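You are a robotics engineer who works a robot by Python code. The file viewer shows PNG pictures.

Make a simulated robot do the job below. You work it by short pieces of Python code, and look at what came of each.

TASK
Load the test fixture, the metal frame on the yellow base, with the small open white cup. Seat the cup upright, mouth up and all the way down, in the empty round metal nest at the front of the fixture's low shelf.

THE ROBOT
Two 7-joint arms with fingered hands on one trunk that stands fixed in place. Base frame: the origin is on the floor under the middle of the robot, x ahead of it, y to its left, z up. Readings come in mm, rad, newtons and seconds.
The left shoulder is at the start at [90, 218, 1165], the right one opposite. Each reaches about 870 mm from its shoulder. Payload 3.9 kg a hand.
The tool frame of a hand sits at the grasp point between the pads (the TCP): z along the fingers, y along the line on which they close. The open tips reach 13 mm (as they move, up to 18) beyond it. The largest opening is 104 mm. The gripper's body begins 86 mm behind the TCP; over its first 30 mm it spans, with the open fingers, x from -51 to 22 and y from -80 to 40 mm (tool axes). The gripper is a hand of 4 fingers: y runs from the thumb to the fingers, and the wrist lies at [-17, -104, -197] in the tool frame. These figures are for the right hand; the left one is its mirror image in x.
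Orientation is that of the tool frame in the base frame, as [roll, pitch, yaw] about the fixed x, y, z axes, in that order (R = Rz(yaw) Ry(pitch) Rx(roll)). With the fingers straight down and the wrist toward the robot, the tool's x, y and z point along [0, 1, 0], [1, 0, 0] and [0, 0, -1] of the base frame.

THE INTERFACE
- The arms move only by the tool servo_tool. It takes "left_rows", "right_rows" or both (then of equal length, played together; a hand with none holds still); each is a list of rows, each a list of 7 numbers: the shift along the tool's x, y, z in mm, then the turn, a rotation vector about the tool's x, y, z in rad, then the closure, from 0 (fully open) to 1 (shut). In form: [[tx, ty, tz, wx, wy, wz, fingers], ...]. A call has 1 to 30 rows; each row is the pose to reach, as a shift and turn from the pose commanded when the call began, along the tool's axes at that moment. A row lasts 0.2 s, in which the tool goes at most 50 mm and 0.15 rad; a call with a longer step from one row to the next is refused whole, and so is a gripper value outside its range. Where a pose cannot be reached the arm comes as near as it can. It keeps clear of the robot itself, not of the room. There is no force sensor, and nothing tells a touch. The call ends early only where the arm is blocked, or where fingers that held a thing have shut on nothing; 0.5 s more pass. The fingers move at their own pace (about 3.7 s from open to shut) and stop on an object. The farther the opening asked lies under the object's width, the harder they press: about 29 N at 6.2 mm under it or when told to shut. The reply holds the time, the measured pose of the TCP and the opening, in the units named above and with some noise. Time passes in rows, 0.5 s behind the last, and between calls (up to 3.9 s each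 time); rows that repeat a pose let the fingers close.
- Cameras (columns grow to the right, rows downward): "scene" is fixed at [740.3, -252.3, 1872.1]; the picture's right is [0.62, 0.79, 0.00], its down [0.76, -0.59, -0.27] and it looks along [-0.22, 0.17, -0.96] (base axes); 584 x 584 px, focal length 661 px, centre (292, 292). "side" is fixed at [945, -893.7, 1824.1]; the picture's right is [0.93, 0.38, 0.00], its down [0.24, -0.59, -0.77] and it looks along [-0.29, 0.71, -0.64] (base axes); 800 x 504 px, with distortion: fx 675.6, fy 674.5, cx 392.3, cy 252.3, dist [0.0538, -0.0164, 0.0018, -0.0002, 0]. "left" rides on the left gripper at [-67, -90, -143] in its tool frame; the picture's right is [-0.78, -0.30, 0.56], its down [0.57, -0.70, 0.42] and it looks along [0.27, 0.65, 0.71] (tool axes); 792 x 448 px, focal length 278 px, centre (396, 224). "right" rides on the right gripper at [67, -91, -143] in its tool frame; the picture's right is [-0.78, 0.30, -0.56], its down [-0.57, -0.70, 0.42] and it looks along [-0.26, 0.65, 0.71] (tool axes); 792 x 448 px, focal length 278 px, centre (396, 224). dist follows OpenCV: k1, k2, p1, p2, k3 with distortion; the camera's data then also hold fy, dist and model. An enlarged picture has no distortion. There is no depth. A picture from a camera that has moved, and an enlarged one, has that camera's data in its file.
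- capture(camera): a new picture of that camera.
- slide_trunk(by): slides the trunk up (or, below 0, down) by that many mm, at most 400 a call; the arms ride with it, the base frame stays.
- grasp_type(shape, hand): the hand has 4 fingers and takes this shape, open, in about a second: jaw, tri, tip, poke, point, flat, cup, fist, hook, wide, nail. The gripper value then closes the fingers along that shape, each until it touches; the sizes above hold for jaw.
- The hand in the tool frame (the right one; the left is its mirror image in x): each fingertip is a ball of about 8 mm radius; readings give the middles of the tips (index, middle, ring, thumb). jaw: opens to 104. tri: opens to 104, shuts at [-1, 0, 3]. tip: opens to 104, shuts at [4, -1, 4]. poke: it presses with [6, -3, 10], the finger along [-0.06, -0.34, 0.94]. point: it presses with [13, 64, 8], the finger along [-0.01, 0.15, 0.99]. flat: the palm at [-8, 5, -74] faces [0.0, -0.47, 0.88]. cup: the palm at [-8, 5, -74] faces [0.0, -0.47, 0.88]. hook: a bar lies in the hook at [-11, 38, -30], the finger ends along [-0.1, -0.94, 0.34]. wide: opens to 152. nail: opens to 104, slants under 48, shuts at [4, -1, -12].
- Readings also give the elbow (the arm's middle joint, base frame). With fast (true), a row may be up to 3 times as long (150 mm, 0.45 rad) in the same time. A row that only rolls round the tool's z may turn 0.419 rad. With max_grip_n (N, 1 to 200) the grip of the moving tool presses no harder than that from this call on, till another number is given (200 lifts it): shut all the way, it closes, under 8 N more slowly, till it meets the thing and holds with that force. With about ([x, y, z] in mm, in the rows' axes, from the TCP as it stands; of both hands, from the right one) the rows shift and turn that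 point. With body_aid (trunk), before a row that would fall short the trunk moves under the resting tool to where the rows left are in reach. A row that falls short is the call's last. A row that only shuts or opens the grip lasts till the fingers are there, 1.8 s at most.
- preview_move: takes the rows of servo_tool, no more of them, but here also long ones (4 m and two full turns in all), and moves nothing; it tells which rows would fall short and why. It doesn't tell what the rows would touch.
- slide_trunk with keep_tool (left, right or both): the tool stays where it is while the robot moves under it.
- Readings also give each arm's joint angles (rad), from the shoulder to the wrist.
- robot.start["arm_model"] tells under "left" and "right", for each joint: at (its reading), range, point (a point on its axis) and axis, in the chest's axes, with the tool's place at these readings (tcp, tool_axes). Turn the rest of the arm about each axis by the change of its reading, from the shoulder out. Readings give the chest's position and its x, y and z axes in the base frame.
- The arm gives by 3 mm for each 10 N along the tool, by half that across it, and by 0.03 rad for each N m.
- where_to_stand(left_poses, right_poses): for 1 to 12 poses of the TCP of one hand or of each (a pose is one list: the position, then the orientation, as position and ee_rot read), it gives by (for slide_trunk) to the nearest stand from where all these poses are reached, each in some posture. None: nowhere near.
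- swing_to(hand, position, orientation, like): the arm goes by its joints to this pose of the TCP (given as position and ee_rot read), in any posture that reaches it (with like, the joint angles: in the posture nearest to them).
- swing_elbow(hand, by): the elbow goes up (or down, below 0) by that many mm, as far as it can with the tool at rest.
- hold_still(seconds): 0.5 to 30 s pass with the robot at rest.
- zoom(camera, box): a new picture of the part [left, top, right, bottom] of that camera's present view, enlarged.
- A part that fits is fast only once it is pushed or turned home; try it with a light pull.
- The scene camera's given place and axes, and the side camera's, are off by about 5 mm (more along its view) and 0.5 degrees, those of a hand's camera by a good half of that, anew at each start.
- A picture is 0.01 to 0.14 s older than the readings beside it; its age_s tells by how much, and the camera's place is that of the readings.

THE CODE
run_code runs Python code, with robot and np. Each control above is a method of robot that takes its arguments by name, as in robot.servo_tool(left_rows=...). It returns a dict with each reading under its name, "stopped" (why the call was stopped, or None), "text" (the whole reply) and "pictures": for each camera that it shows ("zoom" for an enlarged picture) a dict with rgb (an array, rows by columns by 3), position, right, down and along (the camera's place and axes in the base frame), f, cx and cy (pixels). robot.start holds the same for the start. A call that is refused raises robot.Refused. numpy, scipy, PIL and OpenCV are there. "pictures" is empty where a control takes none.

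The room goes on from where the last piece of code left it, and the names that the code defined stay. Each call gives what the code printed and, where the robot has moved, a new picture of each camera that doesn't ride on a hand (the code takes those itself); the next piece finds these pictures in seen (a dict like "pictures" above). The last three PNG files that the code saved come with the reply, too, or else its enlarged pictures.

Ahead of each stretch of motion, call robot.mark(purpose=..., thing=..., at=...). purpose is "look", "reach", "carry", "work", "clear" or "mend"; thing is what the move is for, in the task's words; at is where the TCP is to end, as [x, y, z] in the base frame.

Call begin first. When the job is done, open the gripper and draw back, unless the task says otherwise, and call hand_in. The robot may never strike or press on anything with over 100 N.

Request:
begin()

```text
The code runs in /workdir/runs/start0.
time: 0.0
left_position: [597.4, 103.8, 1211.1]
left_ee_rot: [3.141, -0.002, 1.57]
left_finger_gap: 103.6
left_shape: jaw
left_fingertips: [[-11.7, 59.2, 2.9], [11.5, 60.1, 3.8], [34.3, 61.3, 0.1], [0.5, -60.7, 1.3]]
left_joint angles: [1.36, 0.777, -0.559, 1.801, 1.021, -1.932, 0.976]
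left_elbow: [355.4, 341.6, 1170.0]
right_position: [460.4, -254.5, 1248.2]
right_ee_rot: [3.14, 0.0, 1.571]
right_finger_gap: 103.6
right_shape: jaw
right_fingertips: [[11.0, 58.6, 3.0], [-10.5, 59.9, 3.5], [-34.9, 58.8, 0.3], [-0.3, -60.5, 1.4]]
right_joint angles: [0.225, 2.253, 0.293, 1.777, -1.023, 1.271, -2.712]
right_elbow: [74.5, -440.4, 1342.4]
trunk travel left (down, up): [-602.0, 338.0]
chest position: [0.5, -0.2, 1148.4]
chest axes: [[1.0, 0.0, -0.0002], [0.0, 1.0, 0.0001], [0.0002, -0.0001, 1.0]]
at 0 s; pictures: scene, side
```

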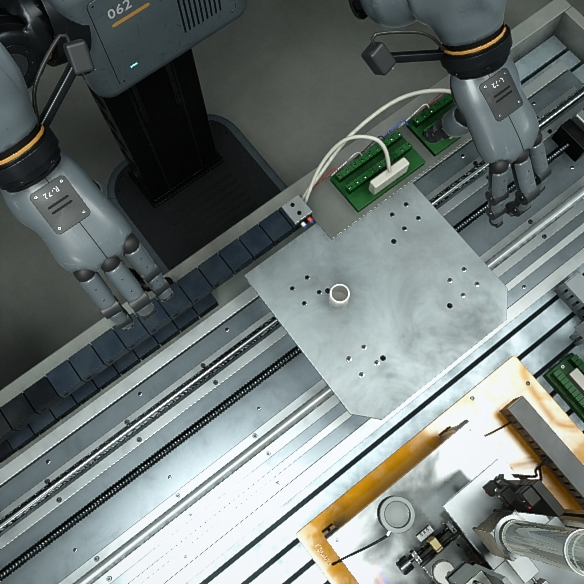

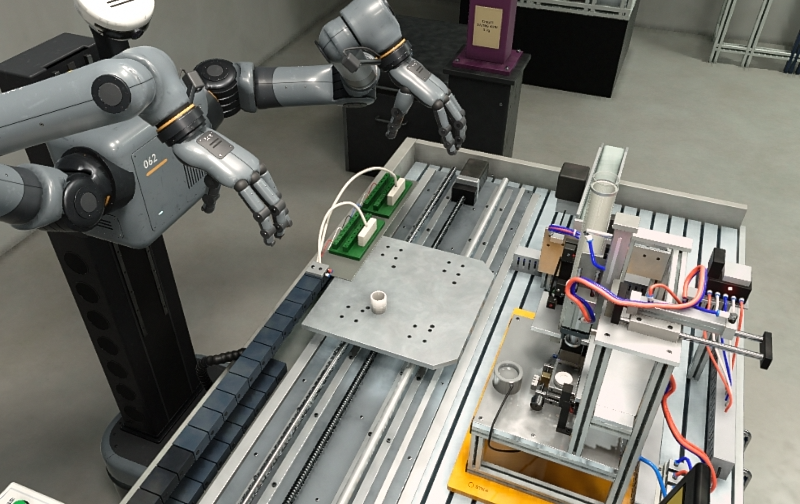

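```python
from PIL import Image
print(robot.start.keys())
for k,v in robot.start['pictures'].items():
    print(k,{a:b for a,b in v.items() if a!='rgb'})
Z={}
def zz(name,cam,box):
    r=robot.zoom(camera=cam,box=box)
    p=r['pictures']['zoom']; Z[name]=p
    Image.fromarray(p['rgb']).save(name+'.png')
    print(name,p['rgb'].shape,{a:b for a,b in p.items() if a!='rgb'})
    return p
zz('cup_scene','scene',[300,255,380,335])
zz('cup_side','side',[340,262,420,342])
zz('nest_scene','scene',[345,465,445,565])
```

```text
dict_keys(['stopped', 'text', 'time', 'left_position', 'left_ee_rot', 'left_finger_gap', 'left_shape', 'left_fingertips', 'left_joint angles', 'left_elbow', 'right_position', 'right_ee_rot', 'right_finger_gap', 'right_shape', 'right_fingertips', 'right_joint angles', 'right_elbow', 'trunk travel left (down, up)', 'chest position', 'chest axes', 'pictures', 'arm_model'])
scene {'position': array([ 740.3, -252.3, 1872.1]), 'right': array([0.6177, 0.7864, 0.    ]), 'down': array([ 0.7562, -0.594 , -0.2744]), 'along': array([-0.2158,  0.1695, -0.9616]), 'f': 661.1, 'cx': 292.0, 'cy': 292.0, 'age_s': 0.065}
right {'position': array([ 369.4, -187.7, 1392.1]), 'right': array([ 0.2987, -0.7753,  0.5565]), 'down': array([-0.7007, -0.5741, -0.4237]), 'along': array([ 0.6479, -0.2634, -0.7147]), 'f': 277.6, 'cx': 396.0, 'cy': 224.0, 'age_s': 0.055}
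left {'position': array([ 506.8,   36.9, 1353.9]), 'right': array([-0.2957, -0.7762, -0.5569]), 'down': array([-0.702 ,  0.572 , -0.4244]), 'along': array([ 0.6479,  0.2654, -0.7139]), 'f': 277.6, 'cx': 396.0, 'cy': 224.0, 'age_s': 0.035}
side {'position': array([ 945. , -893.7, 1824.1]), 'right': array([0.925 , 0.3799, 0.    ]), 'down': array([ 0.2428, -0.5913, -0.769 ]), 'along': array([-0.2921,  0.7114, -0.6392]), 'f': 675.6, 'cx': 392.3, 'cy': 252.3, 'fy': 674.5, 'dist': array([ 0.0538, -0.0164,  0.0018, -0.0002,  0.    ]), 'model': 'radial', 'age_s': 0.085}
cup_scene (584, 584, 3) {'position': array([ 740.3, -252.3, 1872.1]), 'right': array([0.6177, 0.7864, 0.    ]), 'down': array([ 0.7562, -0.594 , -0.2744]), 'along': array([-0.2158,  0.1695, -0.9616]), 'f': 4825.8, 'cx': -58.4, 'cy': 270.1, 'age_s': 0.065}
cup_side (506, 800, 3) {'position': array([ 945. , -893.7, 1824.1]), 'right': array([0.925 , 0.3799, 0.    ]), 'down': array([ 0.2428, -0.5913, -0.769 ]), 'along': array([-0.2921,  0.7114, -0.6392]), 'f': 4272.1, 'cx': 477.7, 'cy': -61.5, 'age_s': 0.085}
nest_scene (584, 584, 3) {'position': array([ 740.3, -252.3, 1872.1]), 'right': array([0.6177, 0.7864, 0.    ]), 'down': array([ 0.7562, -0.594 , -0.2744]), 'along': array([-0.2158,  0.1695, -0.9616]), 'f': 3860.7, 'cx': -309.5, 'cy': -1010.3, 'age_s': 0.065}
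at 0 s; pictures: cup_scene.png, cup_side.png, nest_scene.png
```

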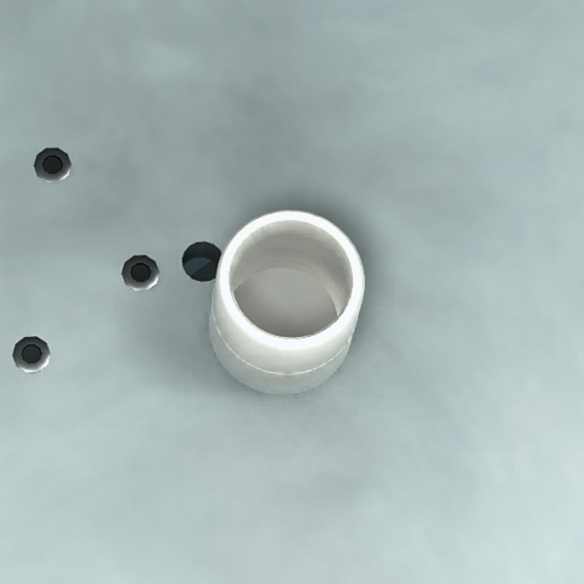

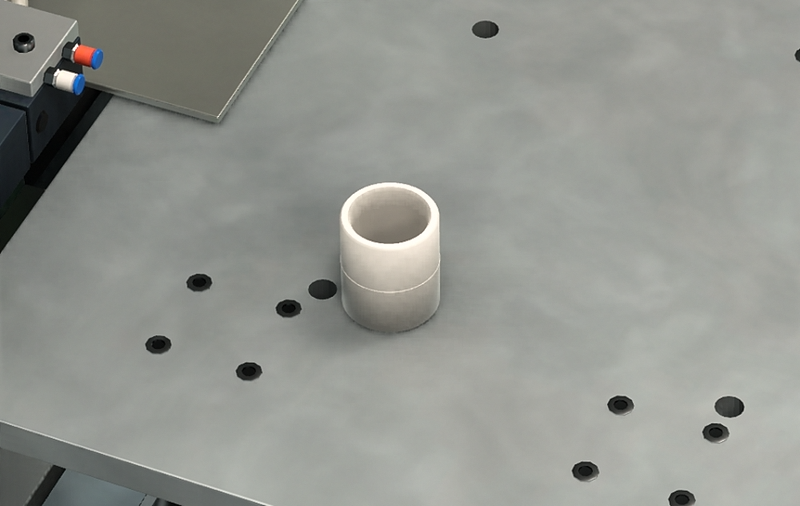

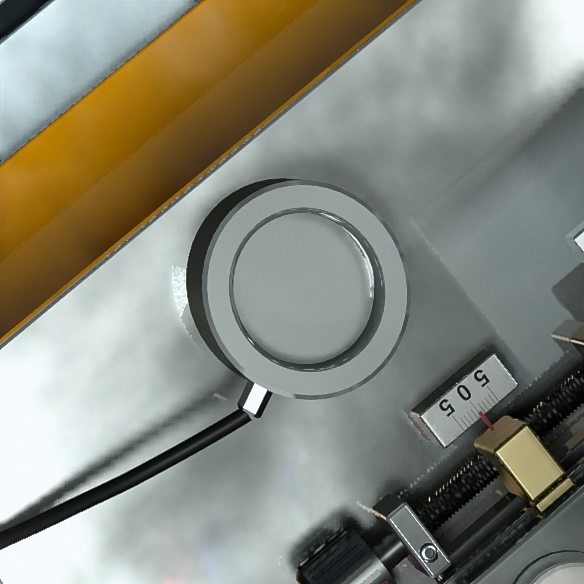

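```python
zz('nest_side','side',[468,337,548,417])
zz('fix_side','side',[440,220,760,504])
zz('fix_scene','scene',[290,330,584,584])
```

```text
nest_side (506, 800, 3) {'position': array([ 945. , -893.7, 1824.1]), 'right': array([0.925 , 0.3799, 0.    ]), 'down': array([ 0.2428, -0.5913, -0.769 ]), 'along': array([-0.2921,  0.7114, -0.6392]), 'f': 4285.0, 'cx': -330.8, 'cy': -535.5, 'age_s': 0.085}
fix_side (506, 800, 3) {'position': array([ 945. , -893.7, 1824.1]), 'right': array([0.925 , 0.3799, 0.    ]), 'down': array([ 0.2428, -0.5913, -0.769 ]), 'along': array([-0.2921,  0.7114, -0.6392]), 'f': 1210.4, 'cx': 74.9, 'cy': 57.9, 'age_s': 0.085}
fix_scene (584, 584, 3) {'position': array([ 740.3, -252.3, 1872.1]), 'right': array([0.6177, 0.7864, 0.    ]), 'down': array([ 0.7562, -0.594 , -0.2744]), 'along': array([-0.2158,  0.1695, -0.9616]), 'f': 1313.2, 'cx': 4.0, 'cy': 4.0, 'age_s': 0.065}
at 0 s; pictures: nest_side.png, fix_side.png, fix_scene.png
```

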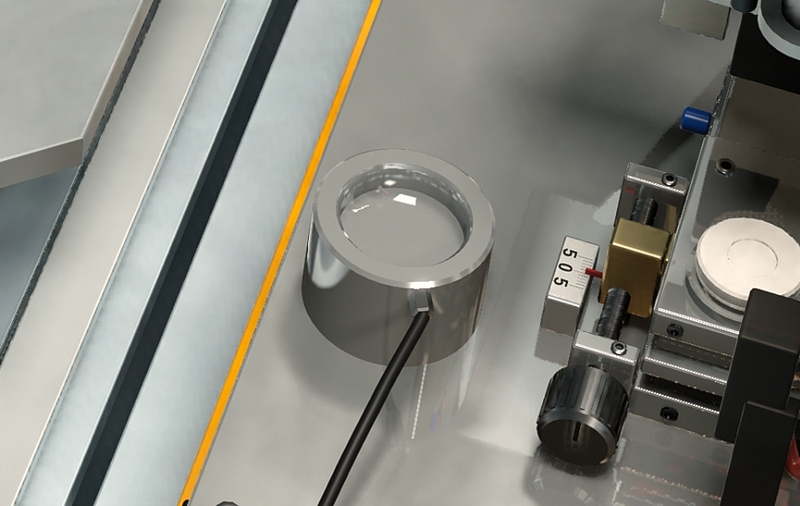

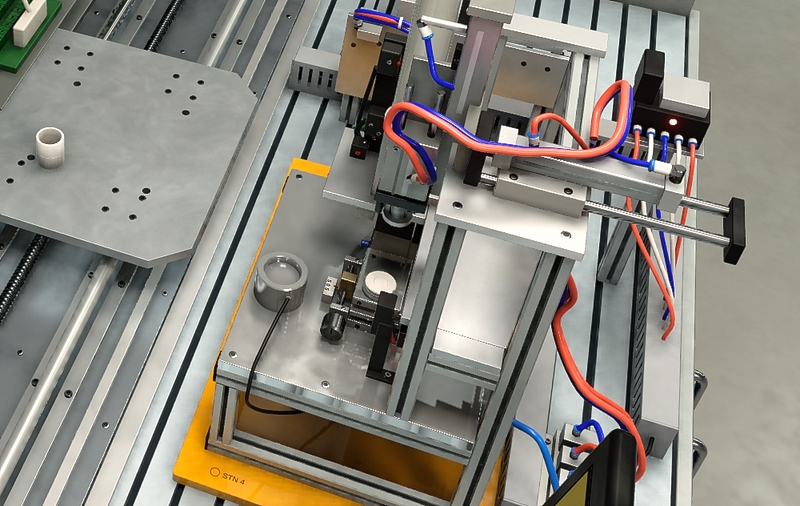

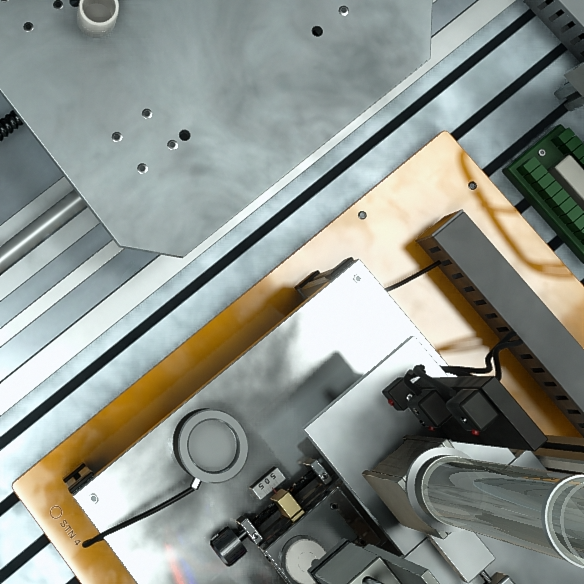

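```python
def cap(name,cam):
    r=robot.capture(camera=cam)
    p=r['pictures'][cam]; Z[name]=p
    Image.fromarray(p['rgb']).save(name+'.png')
    print(name,p['rgb'].shape,{a:b for a,b in p.items() if a!='rgb'})
    return p
cap('r0','right');cap('l0','left')
print(robot.start['arm_model'])
```

```text
r0 (448, 792, 3) {'position': array([ 369.4, -187.7, 1392.1]), 'right': array([ 0.2987, -0.7753,  0.5565]), 'down': array([-0.7007, -0.5741, -0.4237]), 'along': array([ 0.6479, -0.2634, -0.7147]), 'f': 277.6, 'cx': 396.0, 'cy': 224.0, 'age_s': 0.055}
l0 (448, 792, 3) {'position': array([ 506.8,   36.9, 1353.9]), 'right': array([-0.2957, -0.7762, -0.5569]), 'down': array([-0.702 ,  0.572 , -0.4244]), 'along': array([ 0.6479,  0.2654, -0.7139]), 'f': 277.6, 'cx': 396.0, 'cy': 224.0, 'age_s': 0.035}
{'left': {'at': [1.35944, 0.77667, -0.55816, 1.80066, 1.02084, -1.93225, 0.97546], 'range': [[-1.15192, 2.96706], [-0.40143, 2.56563], [-2.56563, 2.56563], [0.03491, 2.51327], [-2.86234, 2.86234], [-2.00713, 2.00713], [-3.00197, 3.00197]], 'point': [[69.8, 153.6, 0.1], [89.9, 218.3, 15.6], [165.2, 261.1, 11.9], [353.5, 340.7, 21.3], [404.0, 266.0, 89.5], [492.6, 121.2, 258.8], [525.7, 121.2, 214.9]], 'axis': [[0.0001, -0.9554, -0.2955], [0.2097, -0.2889, 0.9341], [-0.8688, -0.4934, 0.0424], [0.2695, -0.5429, -0.7954], [-0.2066, 0.7741, -0.5984], [-0.661, -0.5613, -0.498], [-0.6017, 0.0, 0.7987]], 'slides': [False, False, False, False, False, False, False], 'tcp': [597.0, 104.3, 62.3], 'tool_axes': [[-0.0006, 1.0, -0.0004], [1.0, 0.0006, -0.0002], [-0.0002, -0.0004, -1.0]]}, 'right': {'at': [0.2255, 2.25339, 0.29374, 1.77709, -1.02311, 1.27077, -2.71207], 'range': [[-1.15192, 2.96706], [-0.40143, 2.56563], [-2.56563, 2.56563], [0.03491, 2.51327], [-2.86234, 2.86234], [-2.00713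, 2.00713], [-3.00197, 3.00197]], 'point': [[69.8, -153.5, 0.1], [74.4, -222.8, 0.6], [67.1, -290.4, 54.5], [76.2, -440.7, 193.0], [174.1, -418.5, 245.0], [355.6, -270.2, 295.9], [388.7, -270.2, 252.0]], 'axis': [[-0.0001, -0.9553, 0.2956], [-0.9746, -0.0661, -0.2138], [-0.0836, -0.7787, 0.6218], [-0.481, 0.578, 0.6592], [0.8714, 0.3983, 0.2865], [-0.3332, 0.909, -0.2503], [0.6015, 0.0005, -0.7988]], 'slides': [False, False, False, False, False, False, False], 'tcp': [459.9, -253.3, 99.4], 'tool_axes': [[-0.0006, 1.0, 0.0002], [1.0, 0.0006, -0.0003], [-0.0003, 0.0002, -1.0]]}}
at 0 s; pictures: r0.png, l0.png
```

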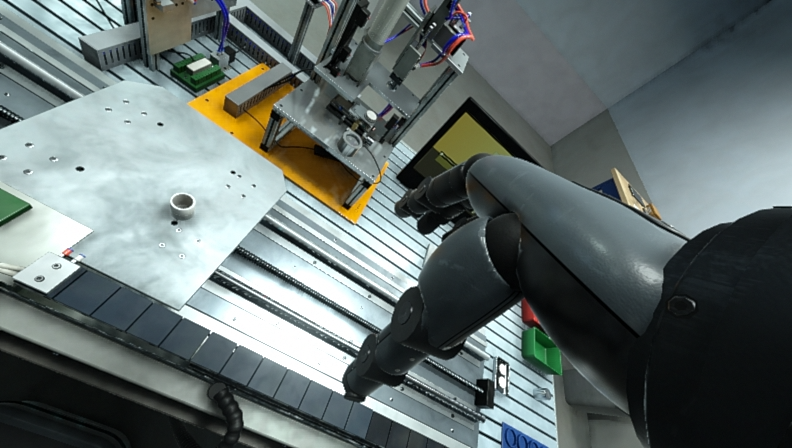

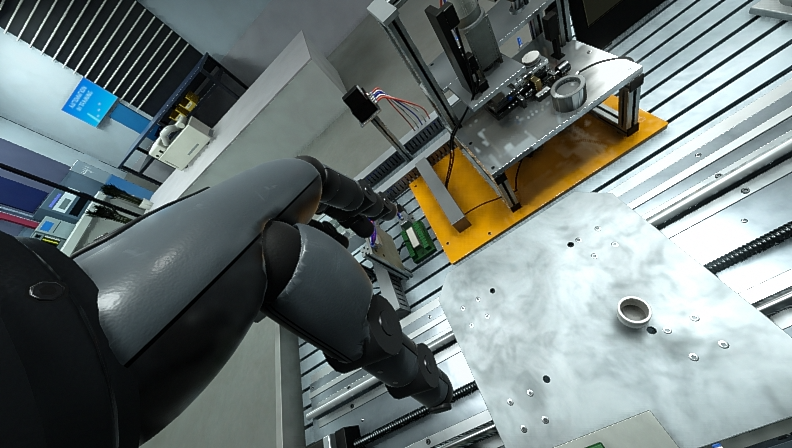

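```python
zz('cup_r','right',[142,170,222,245])
zz('nest_r','right',[310,105,390,180])
zz('fix_r','right',[230,0,490,200])
```

```text
cup_r (448, 792, 3) {'position': array([ 369.4, -187.7, 1392.1]), 'right': array([ 0.2987, -0.7753,  0.5565]), 'down': array([-0.7007, -0.5741, -0.4237]), 'along': array([ 0.6479, -0.2634, -0.7147]), 'f': 1658.1, 'cx': 1674.3, 'cy': 322.6, 'age_s': 0.055}
nest_r (448, 792, 3) {'position': array([ 369.4, -187.7, 1392.1]), 'right': array([ 0.2987, -0.7753,  0.5565]), 'down': array([-0.7007, -0.5741, -0.4237]), 'along': array([ 0.6479, -0.2634, -0.7147]), 'f': 1658.1, 'cx': 670.8, 'cy': 710.8, 'age_s': 0.055}
fix_r (448, 792, 3) {'position': array([ 369.4, -187.7, 1392.1]), 'right': array([ 0.2987, -0.7753,  0.5565]), 'down': array([-0.7007, -0.5741, -0.4237]), 'along': array([ 0.6479, -0.2634, -0.7147]), 'f': 621.8, 'cx': 476.6, 'cy': 501.8, 'age_s': 0.055}
at 0 s; pictures: cup_r.png, nest_r.png, fix_r.png
```

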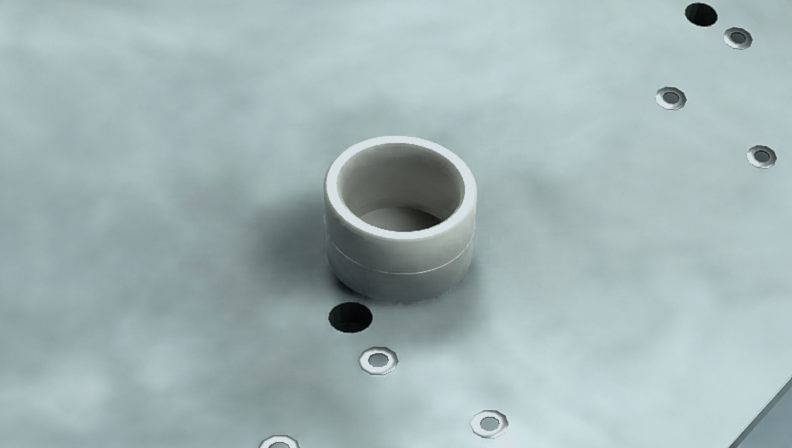

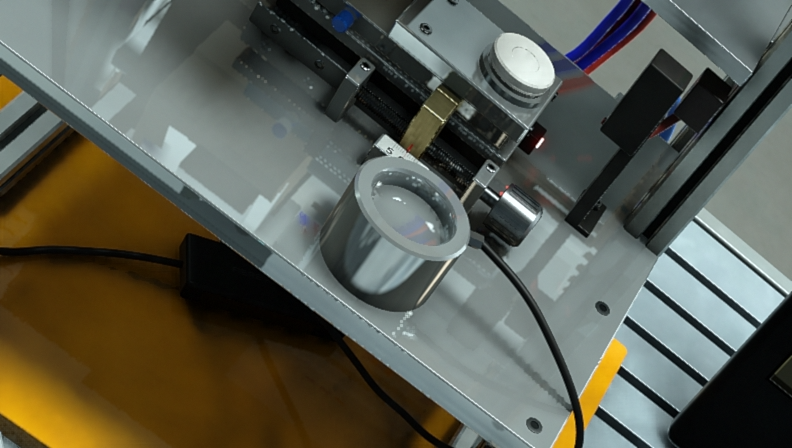

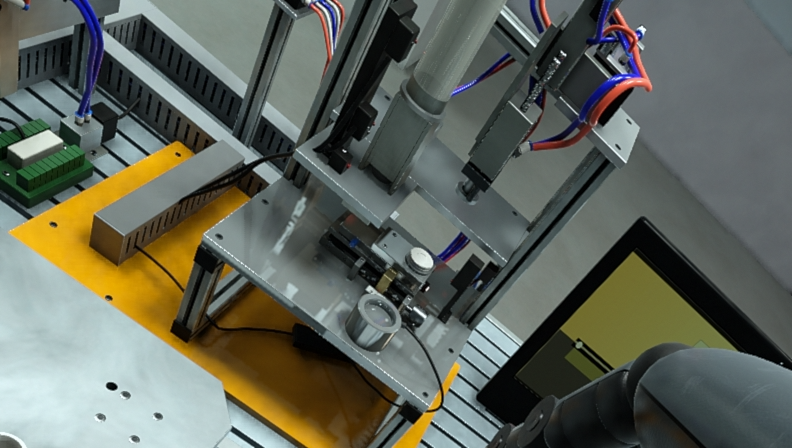

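```python
zz('cup_l','left',[594,275,674,350])
zz('nest_l','left',[528,55,608,130])
zz('fix_l','left',[380,0,680,200])
```

```text
cup_l (448, 792, 3) {'position': array([ 506.8,   36.9, 1353.9]), 'right': array([-0.2957, -0.7762, -0.5569]), 'down': array([-0.702 ,  0.572 , -0.4244]), 'along': array([ 0.6479,  0.2654, -0.7139]), 'f': 1658.1, 'cx': -1025.7, 'cy': -304.6, 'age_s': 0.035}
nest_l (448, 792, 3) {'position': array([ 506.8,   36.9, 1353.9]), 'right': array([-0.2957, -0.7762, -0.5569]), 'down': array([-0.702 ,  0.572 , -0.4244]), 'along': array([ 0.6479,  0.2654, -0.7139]), 'f': 1658.1, 'cx': -631.4, 'cy': 1009.5, 'age_s': 0.035}
fix_l (448, 792, 3) {'position': array([ 506.8,   36.9, 1353.9]), 'right': array([-0.2957, -0.7762, -0.5569]), 'down': array([-0.702 ,  0.572 , -0.4244]), 'along': array([ 0.6479,  0.2654, -0.7139]), 'f': 621.8, 'cx': 95.8, 'cy': 501.8, 'age_s': 0.035}
at 0 s; pictures: cup_l.png, nest_l.png, fix_l.png
```

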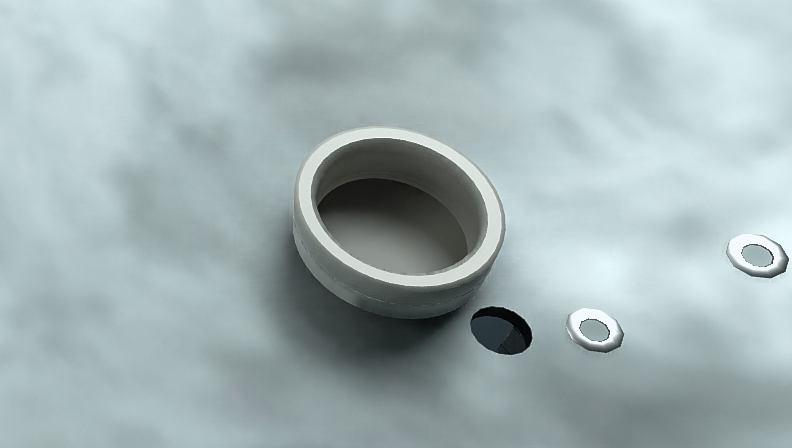

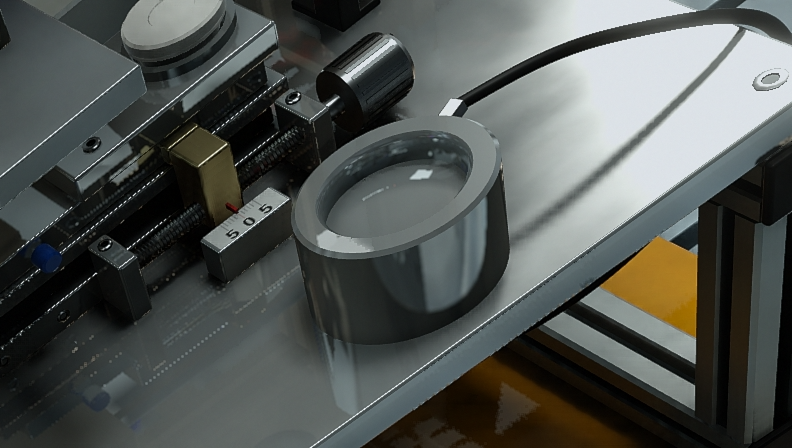

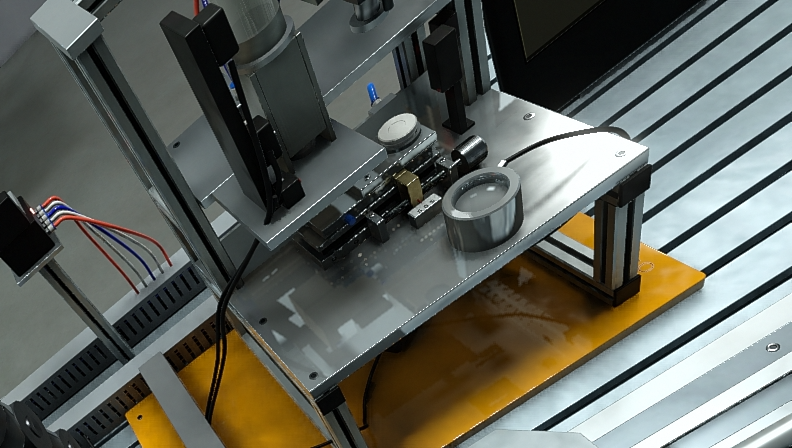

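```python
from scipy.optimize import least_squares
from scipy.spatial.transform import Rotation as Ro
import cv2
def camR(p):
    M=np.stack([p['right'],p['down'],p['along']],1); u,s,vt=np.linalg.svd(M); return u@vt
def ray(p,uv,c=None):
    R=camR(p);o=np.array(p['position'],float)
    if c is not None: o=o+R@c[:3]; R=R@Ro.from_rotvec(c[3:]).as_matrix()
    d=R@np.array([(uv[0]-p['cx'])/p['f'],(uv[1]-p['cy'])/p['f'],1]); return o,d/np.linalg.norm(d)
def proj(p,X,c=None):
    R=camR(p);o=np.array(p['position'],float)
    if c is not None: o=o+R@c[:3]; R=R@Ro.from_rotvec(c[3:]).as_matrix()
    q=(np.array(X,float)-o)@R
    return np.stack([p['cx']+p['f']*q[...,0]/q[...,2],p['cy']+p['f']*q[...,1]/q[...,2]],-1)
def cam_of(n):
    s=n.split('_')[-1]; return {'scene':0,'side':1,'r':2,'l':3}[s]
def tri(obs,C=None):
    A=np.zeros((3,3));b=np.zeros(3);rs=[]
    for n,uv in obs.items():
        o,d=ray(Z[n],uv,None if C is None else C[cam_of(n)]);P=np.eye(3)-np.outer(d,d);A+=P;b+=P@o;rs.append((o,P))
    X=np.linalg.solve(A,b); return X,[round(float(np.linalg.norm(P@(X-o))),2) for o,P in rs]
OBS={
'A':dict(cup_scene=(202,261),cup_side=(322.5,289),cup_r=(350.5,317.5),cup_l=(501,330.5)),
'B':dict(cup_scene=(140.5,272),cup_side=(288.5,308),cup_r=(378.5,360.5),cup_l=(594.5,330)),
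'C':dict(cup_scene=(31.5,354),cup_side=(248.5,371),cup_r=(489,423.5),cup_l=(757.5,255.5)),
'E':dict(cup_side=(729.5,406.5),cup_r=(701,14.5),fix_scene=(184.5,135)),
'F':dict(cup_side=(715.5,432.5),cup_r=(738,38),fix_scene=(173,145)),
'G':dict(cup_side=(620.5,405),cup_r=(671,98),fix_scene=(147.5,113.5)),
'H':dict(cup_side=(585.5,471),cup_r=(762,156.5),fix_scene=(117,136.5)),
'cup':dict(cup_scene=(291,280),cup_side=(390,215),cup_r=(400,187),cup_l=(400,206)),
'nest':dict(nest_scene=(306,288.5),nest_side=(404,215.5),nest_r=(412.5,207),nest_l=(398,185)),
'S1':dict(nest_r=(534,425),nest_l=(770.5,79),fix_scene=(94,498),fix_side=(233.5,354)),
'S2':dict(fix_scene=(357,278),fix_side=(299,176),fix_l=(313,376),fix_r=(219,237)),
'S3':dict(nest_scene=(430,553),nest_side=(619.5,348.5),nest_r=(491,168),nest_l=(293,97.5)),
'S4':dict(nest_side=(669.5,179),nest_r=(366,67),nest_l=(104,244)),
}
for k,o in OBS.items():
    X,e=tri(o);print(k,X.round(1),e)
def BA(OBS):
    keys=list(OBS);X0=np.array([tri(OBS[k])[0] for k in keys])
    sig=np.array([[3,3,6,.005,.005,.005]]*2+[[1.8,1.8,3,.003,.003,.003]]*2)
    def res(v):
        C=v[:24].reshape(4,6);X=v[24:].reshape(-1,3);r=[(C/sig).ravel()]
        for k,x in zip(keys,X):
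            for n,uv in OBS[k].items(): r.append((proj(Z[n],x,C[cam_of(n)])-uv)/1.0)
        return np.concatenate(r)
    s=least_squares(res,np.r_[np.zeros(24),X0.ravel()],x_scale='jac')
    return s.x[:24].reshape(4,6),dict(zip(keys,s.x[24:].reshape(-1,3))),s
np.set_printoptions(suppress=True,precision=4,linewidth=150)
C,P,s=BA(OBS);print(C,s.cost)
for k in P: print(k,P[k].round(1),tri(OBS[k],C)[1])
```

```text
A [545.6 -36.9 897.1] [8.08, 4.05, 1.91, 4.14]
B [539.6 -49.  897.9] [8.18, 4.01, 1.74, 4.28]
C [539.6 -78.5 898.4] [8.13, 3.94, 1.76, 4.37]
E [679.8 -36.3 897.6] [5.08, 2.02, 5.85]
F [680.  -48.3 898. ] [5.39, 1.85, 6.11]
G [649.8 -48.1 897.6] [5.45, 1.66, 6.1]
H [649.7 -77.6 898.1] [5.14, 1.46, 5.61]
cup [566.9 -32.9 932.8] [7.86, 3.86, 2.39, 4.15]
nest [ 850.3 -172.4  995.7] [4.03, 2.85, 3.56, 1.97]
S1 [ 831.6 -252.6  965.8] [2.62, 2.03, 3.23, 2.61]
S2 [831.9 -20.8 963.5] [5.28, 4.0, 0.61, 2.93]
S3 [ 909.2 -185.3  986.7] [3.59, 3.09, 3.27, 1.26]
S4 [ 906.8 -126.3  987.3] [2.08, 1.95, 2.01]
[[-0.5435 -3.874  -6.7254  0.0043 -0.0061 -0.0108]
 [-1.1168 -0.3231  3.1414  0.0027  0.0024 -0.0007]
 [ 0.8866  0.5441  0.0235  0.0007 -0.0003  0.0027]
 [-0.0979 -0.4915  5.4212 -0.0004  0.0031  0.0002]] 19.776234703497792
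A [544.  -36.8 903.7] [0.11, 0.04, 0.04, 0.1]
B [538.  -48.9 904.2] [0.09, 0.05, 0.16, 0.05]
C [538.1 -78.  904.3] [0.13, 0.15, 0.06, 0.03]
E [676.3 -36.4 903.8] [0.14, 0.08, 0.19]
F [676.4 -48.6 904.3] [0.24, 0.14, 0.31]
G [646.3 -48.6 904.3] [0.19, 0.2, 0.3]
H [646.4 -77.8 904.5] [0.12, 0.18, 0.27]
cup [564.9 -32.8 939. ] [0.09, 0.17, 0.25, 0.19]
nest [ 847.4 -170.4  998.1] [0.16, 0.22, 0.5, 0.54]
S1 [ 829.1 -250.3  968.1] [0.16, 0.13, 0.4, 0.25]
S2 [828.  -19.8 967.7] [0.64, 0.33, 0.68, 0.42]
S3 [ 906.2 -183.1  988.8] [0.06, 0.14, 0.03, 0.18]
S4 [ 906.  -124.9  988.9] [0.16, 0.42, 0.35]
at 0 s; pictures: none, as the robot has not moved
```

```python
def onz(n,uv,z,c='auto'):
    o,d=ray(Z[n],uv,C[cam_of(n)] if isinstance(c,str) else c);return o+d*(z-o[2])/d[2]
def circ(c,r,N=90):
    t=np.linspace(0,2*np.pi,N,endpoint=False);return np.array(c)+np.stack([r*np.cos(t),r*np.sin(t),0*t],1)
def over(n,curves,box,c='auto',k=3):
    im=Z[n]['rgb'][box[1]:box[3],box[0]:box[2]];im=cv2.resize(im,None,fx=k,fy=k,interpolation=cv2.INTER_CUBIC)
    cols=[(255,0,0),(0,200,0),(0,0,255),(255,0,255),(255,160,0),(0,200,200)]
    for i,X in enumerate(curves):
        for u in proj(Z[n],X,C[cam_of(n)] if isinstance(c,str) else c):
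            cv2.circle(im,(int(round((u[0]-box[0])*k)),int(round((u[1]-box[1])*k))),1,cols[i%6],-1)
    return im
cu=P['cup'];ne=P['nest']
for n,uvs in dict(cup_scene=[(216,280),(365,280),(229,280),(353,280)],cup_side=[(340,217),(440,217),(349,215),(431,215)]).items():
    print(n,[round(float(np.linalg.norm(onz(n,u,cu[2])-cu)),2) for u in uvs])
for n,uvs in dict(nest_scene=[(202,288),(410,288),(229,288),(384,288),(233,288)],nest_side=[(313,215),(496,217),(335,213),(474,216)]).items():
    print(n,[round(float(np.linalg.norm(onz(n,u,ne[2])-ne)),2) for u in uvs])
cc=[circ(cu,15),circ(cu,12.3),circ([cu[0],cu[1],904],15)]
im=np.vstack([np.hstack([over('cup_scene',cc,[170,180,410,420],k=2),over('cup_side',cc,[270,140,510,380],k=2)]),np.hstack([over('cup_r',cc,[280,100,520,340],k=2),over('cup_l',cc,[280,100,520,340],k=2)])])
Image.fromarray(im).save('o1.png')
cc=[circ(ne,22.5),circ(ne,16),circ(ne-[0,0,8],16),circ([ne[0],ne[1],968],22.5)]
im=np.vstack([np.hstack([over('nest_scene',cc,[170,160,430,420],k=2),over('nest_side',cc,[270,120,530,380],k=2)]),np.hstack([over('nest_r',cc,[270,100,530,360],k=2),over('nest_l',cc,[270,100,530,360],k=2)])])
Image.fromarray(im).save('o2.png')
```

```text
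cup_scene [15.21, 15.0, 12.57, 12.57]
cup_side [14.83, 15.32, 12.1, 12.58]
nest_scene [22.47, 22.55, 16.63, 16.92, 15.76]
nest_side [22.41, 23.13, 16.87, 17.69]
at 0 s; pictures: o1.png, o2.png
```

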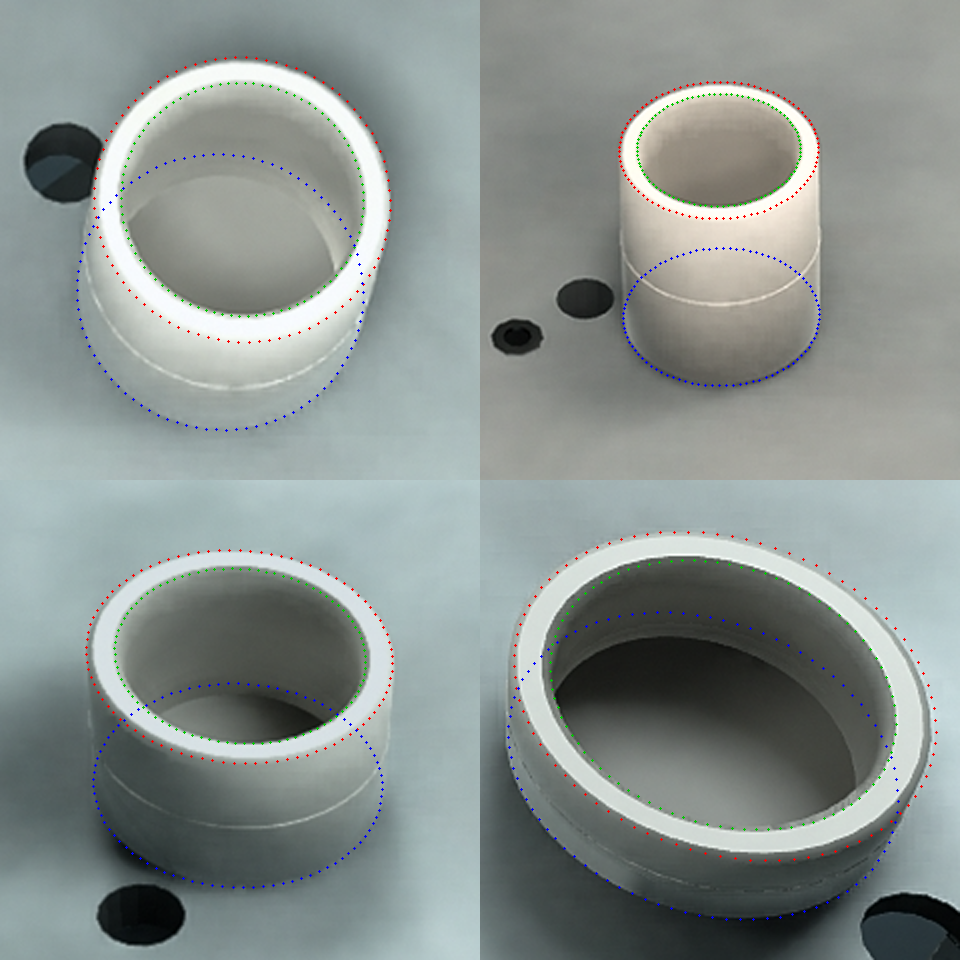

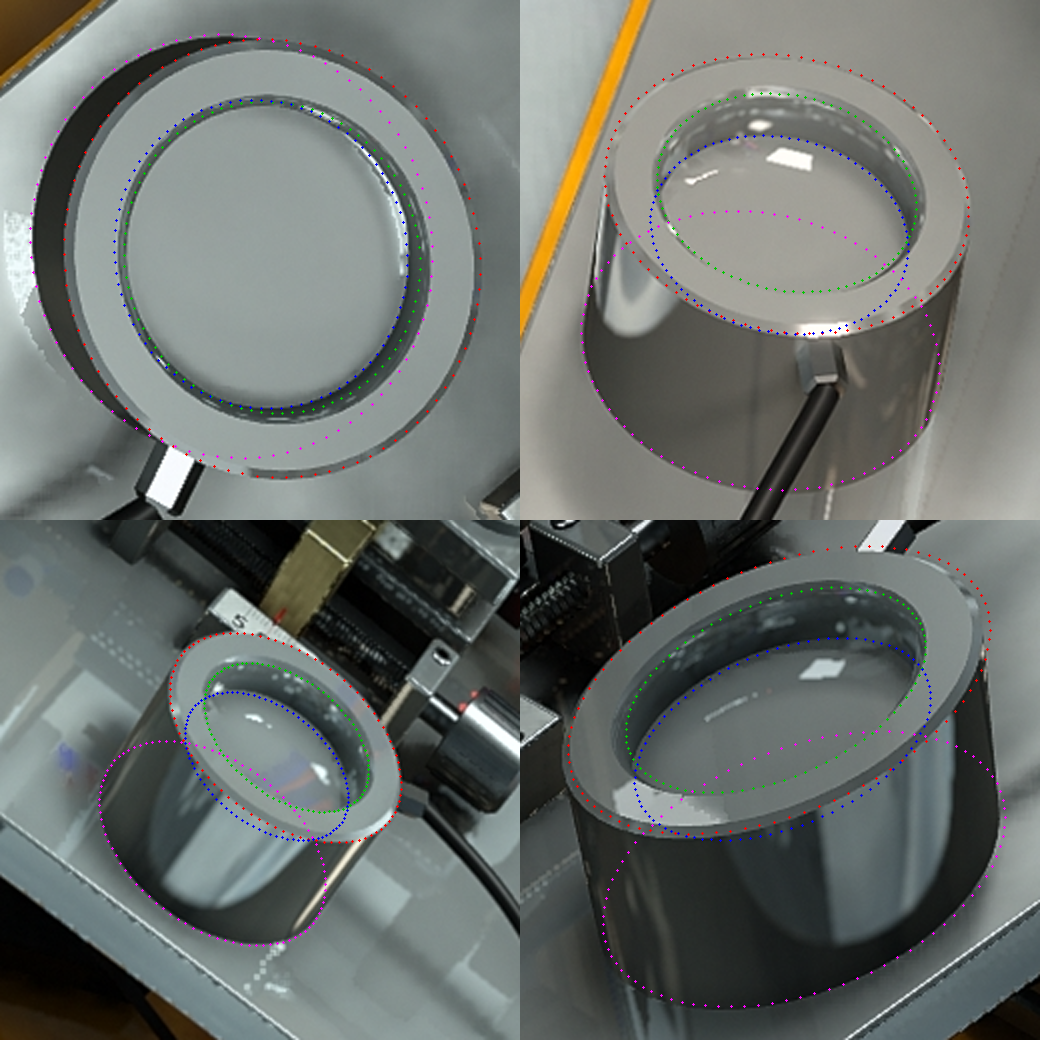

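```python
O2={'shelf2 corner':dict(fix_scene=(305,428),fix_l=(386,149),fix_r=(381,222),fix_side=(323,192)),
'shelf2 corner b':dict(fix_scene=(414,336),fix_l=(268,243),fix_r=(295,150)),
'white part':dict(nest_side=(750,262),nest_r=(524,60),fix_l=(398,128)),
'brass':dict(nest_scene=(523,456),nest_side=(640,238),nest_l=(197,146)),
'tube base':dict(fix_scene=(364,472),fix_r=(421,128),fix_l=(298,35)),
}
for k,o in O2.items():
    X,e=tri(o,C);print(k,X.round(1),e)
R0=np.array([[0,1,0],[1,0,0],[0,0,-1.]]).T
def Rt(lean,yaw=0,side=0):
    return Ro.from_euler('z',yaw,degrees=True).as_matrix()@Ro.from_euler('y',-lean,degrees=True).as_matrix()@Ro.from_euler('x',side,degrees=True).as_matrix()@R0
def eul(R): return Ro.from_matrix(R).as_euler('xyz').tolist()
print(Rt(10)[:,2])
for lean in [0,4,7,10,14]:
  for yaw in [0,-10,15]:
    r=robot.where_to_stand(right_poses=[[847.4,-170.4,1017]+eul(Rt(lean,yaw)),[847.4,-170.4,1050]+eul(Rt(lean,yaw)),[565,-33,930]+eul(Rt(lean,yaw))])
    print(lean,yaw,r['text'][:200])
```

```text
shelf2 corner [ 865.1 -127.3 1063.2] [0.45, 0.26, 0.6, 0.65]
shelf2 corner b [ 864.6  -40.2 1063.8] [0.14, 0.21, 0.32]
white part [ 930.8 -169.9 1018.4] [0.42, 0.62, 0.22]
brass [ 903.1 -155.   998.3] [1.4, 0.59, 1.08]
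tube base [ 892.2 -117.8 1139.6] [10.97, 4.82, 8.16]
[ 0.1736  0.     -0.9848]
0 0 by: None
0 -10 by: None
0 15 by: None
4 0 by: None
4 -10 by: None
4 15 by: None
7 0 by: None
7 -10 by: None
7 15 by: None
10 0 by: None
10 -10 by: None
10 15 by: None
14 0 by: None
14 -10 by: None
14 15 by: None
at 0 s; pictures: scene, side
```

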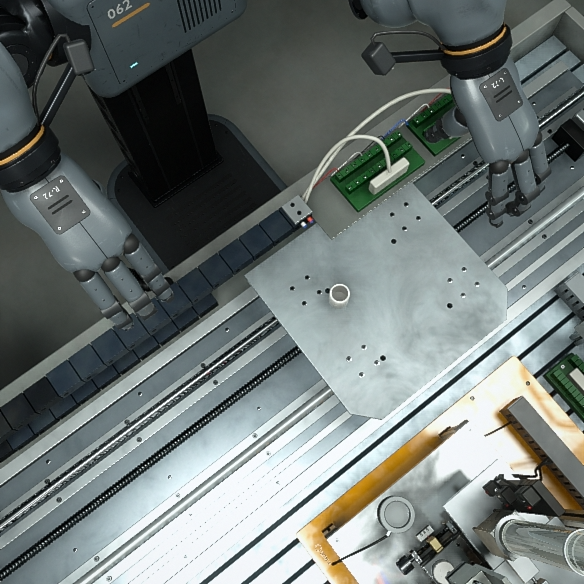

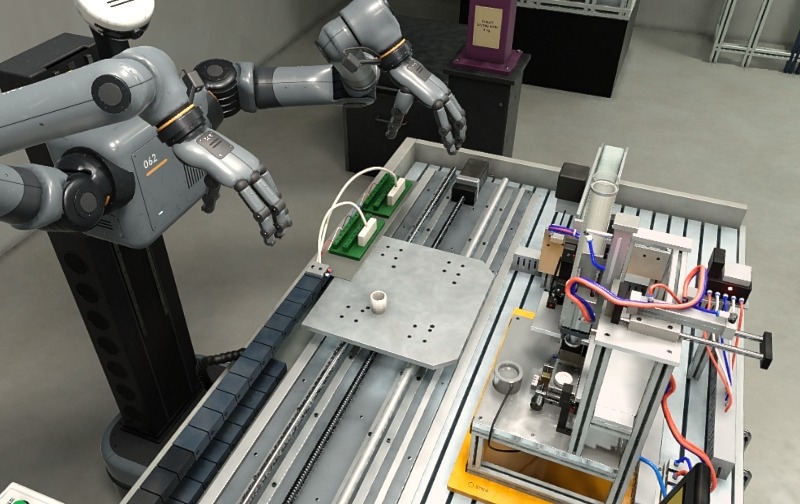

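```python
AM=robot.start['arm_model']['right']
at=np.array(AM['at']);rng=np.array(AM['range']);pts=np.array(AM['point']);axs=np.array(AM['axis']);axs/=np.linalg.norm(axs,axis=1)[:,None]
tcp0=np.array(AM['tcp']);TA=np.array(AM['tool_axes']).T
def fk(q,chest=np.array([0.5,-0.2,1148.4]),full=False):
    R=np.eye(3);t=np.zeros(3);J=[]
    for i in range(7):
        J.append(R@pts[i]+t+chest)
        Ri=Ro.from_rotvec(axs[i]*(q[i]-at[i])).as_matrix();ti=pts[i]-Ri@pts[i]
        t=R@ti+t;R=R@Ri
    if full: return R@tcp0+t+chest,R@TA,np.array(J)
    return R@tcp0+t+chest,R@TA
def ik(p,R,q0,dz=0,w=0.5):
    ch=np.array([0.5,-0.2,1148.4+dz])
    def f(q):
        a,b=fk(q,ch);return np.r_[a-p,300*Ro.from_matrix(b.T@R).as_rotvec(),w*(q-q0)]
    s=least_squares(f,np.clip(q0,rng[:,0]+.021,rng[:,1]-.021),bounds=(rng[:,0]+.02,rng[:,1]-.02))
    return s.x,np.linalg.norm(s.fun[:6])
q0=np.array(robot.start['right_joint angles'])
for lean in [0,5,10,15,20,25,30,40]:
    q,e=ik(np.array([847.4,-170.4,1017]),Rt(lean),q0)
    q2,e2=ik(np.array([565,-33,930]),Rt(lean),q0)
    r=robot.where_to_stand(right_poses=[[847.4,-170.4,1017]+eul(Rt(lean))])
    r2=robot.where_to_stand(right_poses=[[565,-33,930]+eul(Rt(lean))])
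    print(lean,q.round(2),round(e,1),r['text'],'|',q2.round(2),round(e2,1),r2['text'])
```

```text
0 [-1.13  2.55  1.01  1.32 -1.2   0.5  -2.71] 185.0 by: None | [-1.13  2.55  1.19  1.92 -1.81  0.77 -1.87] 89.5 by: 0.0
5 [-1.13  2.55  1.02  1.33 -1.29  0.45 -2.64] 176.0 by: None | [-1.13  2.55  1.2   1.96 -1.94  0.77 -1.75] 86.1 by: 0.0
10 [-1.13  2.55  1.02  1.35 -1.4   0.4  -2.54] 168.0 by: None | [-1.13  2.55  1.21  2.   -2.08  0.79 -1.64] 84.0 by: 0.0
15 [-1.13  2.55  1.03  1.37 -1.55  0.37 -2.4 ] 161.0 by: None | [-1.13  2.55  1.21  2.05 -2.21  0.82 -1.52] 83.3 by: 0.0
20 [-1.13  2.55  1.05  1.39 -1.75  0.35 -2.22] 155.2 by: 0.0 | [-1.13  2.55  1.21  2.1  -2.35  0.85 -1.42] 84.0 by: 0.0
25 [-1.13  2.55  1.07  1.43 -1.99  0.35 -2.  ] 150.4 by: 0.0 | [-1.13  2.55  1.2   2.15 -2.47  0.89 -1.32] 86.0 by: 0.0
30 [-1.13  2.55  1.09  1.47 -2.25  0.36 -1.76] 146.7 by: 0.0 | [-1.13  2.55  1.19  2.19 -2.59  0.94 -1.23] 89.3 by: 0.0
40 [-1.13  2.55  0.8   1.38 -0.97 -0.17 -2.98] 154.7 by: 0.0 | [-1.13  2.55  1.15  2.27 -2.82  1.04 -1.1 ] 99.6 by: 0.0
at 0 s; pictures: scene, side
```

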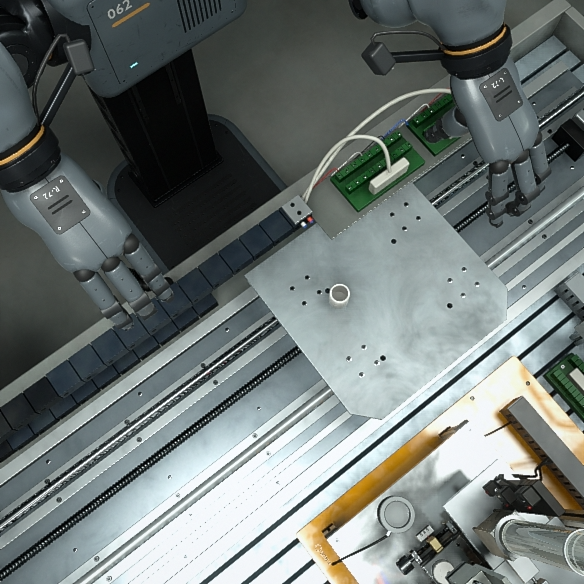

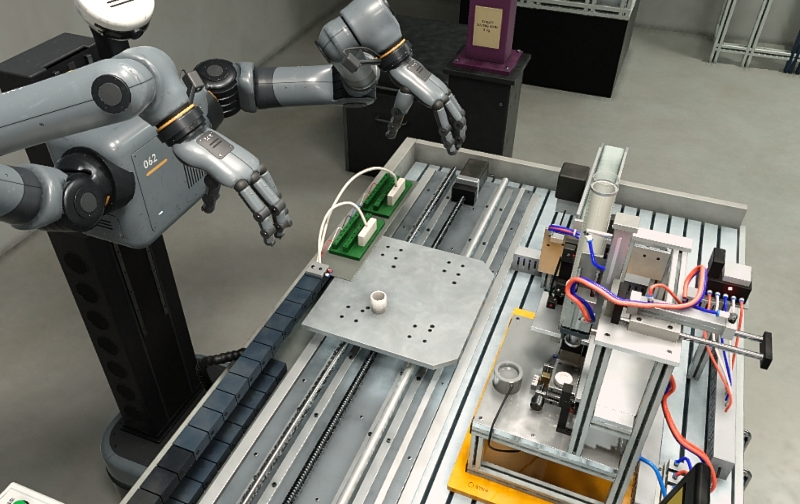

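```python
rs=np.random.RandomState(0)
def ikall(p,R,dz=0,n=25):
    out=[]
    for i in range(n):
        qi=rs.uniform(rng[:,0],rng[:,1]);q,e=ik(np.array(p,float),R,qi,dz,w=0.05);out.append((e,q))
    out.sort(key=lambda a:a[0]);return out
for lean in [5,10,15,20]:
    o=ikall([847.4,-170.4,1017],Rt(lean),n=14)
    print('lean',lean)
    for e,q in o[:6]: print('  ',round(e,1),q.round(2),fk(q,full=True)[2][3].round())
def rows_to(p0,R0_,poses):
    return [list(R0_.T@(np.array(p,float)-p0))+list(Ro.from_matrix(R0_.T@R).as_rotvec())+[g] for p,R,g in poses]
pc=np.array(robot.start['right_position']);Rc=Ro.from_euler('xyz',robot.start['right_ee_rot']).as_matrix()
r=robot.preview_move(right_rows=rows_to(pc,Rc,[([555,-33,1000],Rt(20),0),([565,-33,930],Rt(20),0),([600,-50,1030],Rt(20),0),([847,-170,1045],Rt(20),0),([847,-170,1015],Rt(20),0)]))
print(r['text'])
```

```text
lean 5
   0.0 [ 1.44  0.39 -0.82  0.54  0.86 -1.03  0.42] [ 381. -227. 1151.]
   0.0 [ 1.44  0.3  -0.54  0.46  0.62 -1.05  0.34] [ 381. -208. 1148.]
   0.0 [1.84 0.14 2.47 0.62 1.28 0.74 2.72] [ 374. -172. 1217.]
   0.0 [1.46 0.21 0.84 0.39 2.7  1.05 2.98] [ 381. -216. 1154.]
   0.0 [ 1.52  0.19 -0.1   0.24  0.25 -1.    0.22] [ 379. -179. 1172.]
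   0.0 [ 1.52  0.19 -0.1   0.24  0.25 -1.    0.22] [ 379. -179. 1172.]
lean 10
   0.0 [ 1.67 -0.12  1.83  0.87  2.05  0.86  2.56] [ 366. -122. 1162.]
   0.0 [1.94 0.04 2.55 0.89 1.48 0.59 2.46] [ 364. -137. 1233.]
   0.0 [1.31 0.11 0.71 0.69 2.84 1.09 2.94] [ 374. -200. 1101.]
   0.0 [ 1.27  0.29 -0.34  0.7   0.37 -1.08  0.37] [ 375. -224. 1103.]
   0.0 [ 1.45 -0.02  0.75  0.5  -0.53 -0.99  0.04] [ 372. -153. 1134.]
   0.0 [ 1.36  0.53 -0.94  0.82  0.84 -0.98  0.6 ] [ 374. -273. 1135.]
lean 15
   0.0 [ 1.26 -0.01  0.39  0.74 -0.27 -1.02  0.1 ] [ 364. -162. 1084.]
   0.0 [ 1.97 -0.04  2.55  1.04  1.79  0.51  2.21] [ 355. -112. 1232.]
   0.0 [ 1.24  0.46 -0.26  0.69 -2.64  0.97 -2.98] [ 370. -276. 1109.]
   0.0 [ 1.24  0.46 -0.26  0.69 -2.64  0.97 -2.98] [ 370. -276. 1109.]
   0.0 [ 1.19  0.44 -0.59  0.91  0.49 -1.01  0.55] [ 367. -266. 1089.]
   0.0 [ 1.45  0.71 -1.35  1.01  0.98 -0.79  0.88] [ 366. -310. 1167.]
lean 20
   0.0 [ 1.16 -0.03  0.32  0.87 -0.24 -0.98  0.12] [ 355. -164. 1056.]
   0.0 [ 1.79 -0.25  2.12  1.12  2.25  0.64  2.17] [ 347.  -80. 1172.]
   0.0 [ 1.31  0.71 -1.15  1.09  0.72 -0.81  0.93] [ 360. -323. 1133.]
   0.0 [ 1.17 -0.03  0.34  0.87 -0.25 -0.98  0.11] [ 355. -162. 1056.]
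   0.0 [ 1.51 -0.28  1.59  1.09  2.45  0.81  2.41] [ 348.  -94. 1113.]
   0.0 [ 1.84  0.67 -2.28  0.76 -1.04  0.35 -2.68] [ 363. -278. 1252.]
right hand would fall short: row 1, 2, 3, 4, 5 (row 1: joint 1, 2 at its end (1 is at the shoulder); short by 63.0 mm and 0.07 rad; another posture of the arm reaches the last pose; with body_aid the robot looks for a place from which the rows are in reach)
right fingertips at the last pose, as now bent (base frame): [[903.0, -157.0, 1032.0], [904.0, -180.0, 1031.0], [902.0, -204.0, 1035.0], [790.0, -169.0, 993.0]]
at 0 s; pictures: scene, side
```

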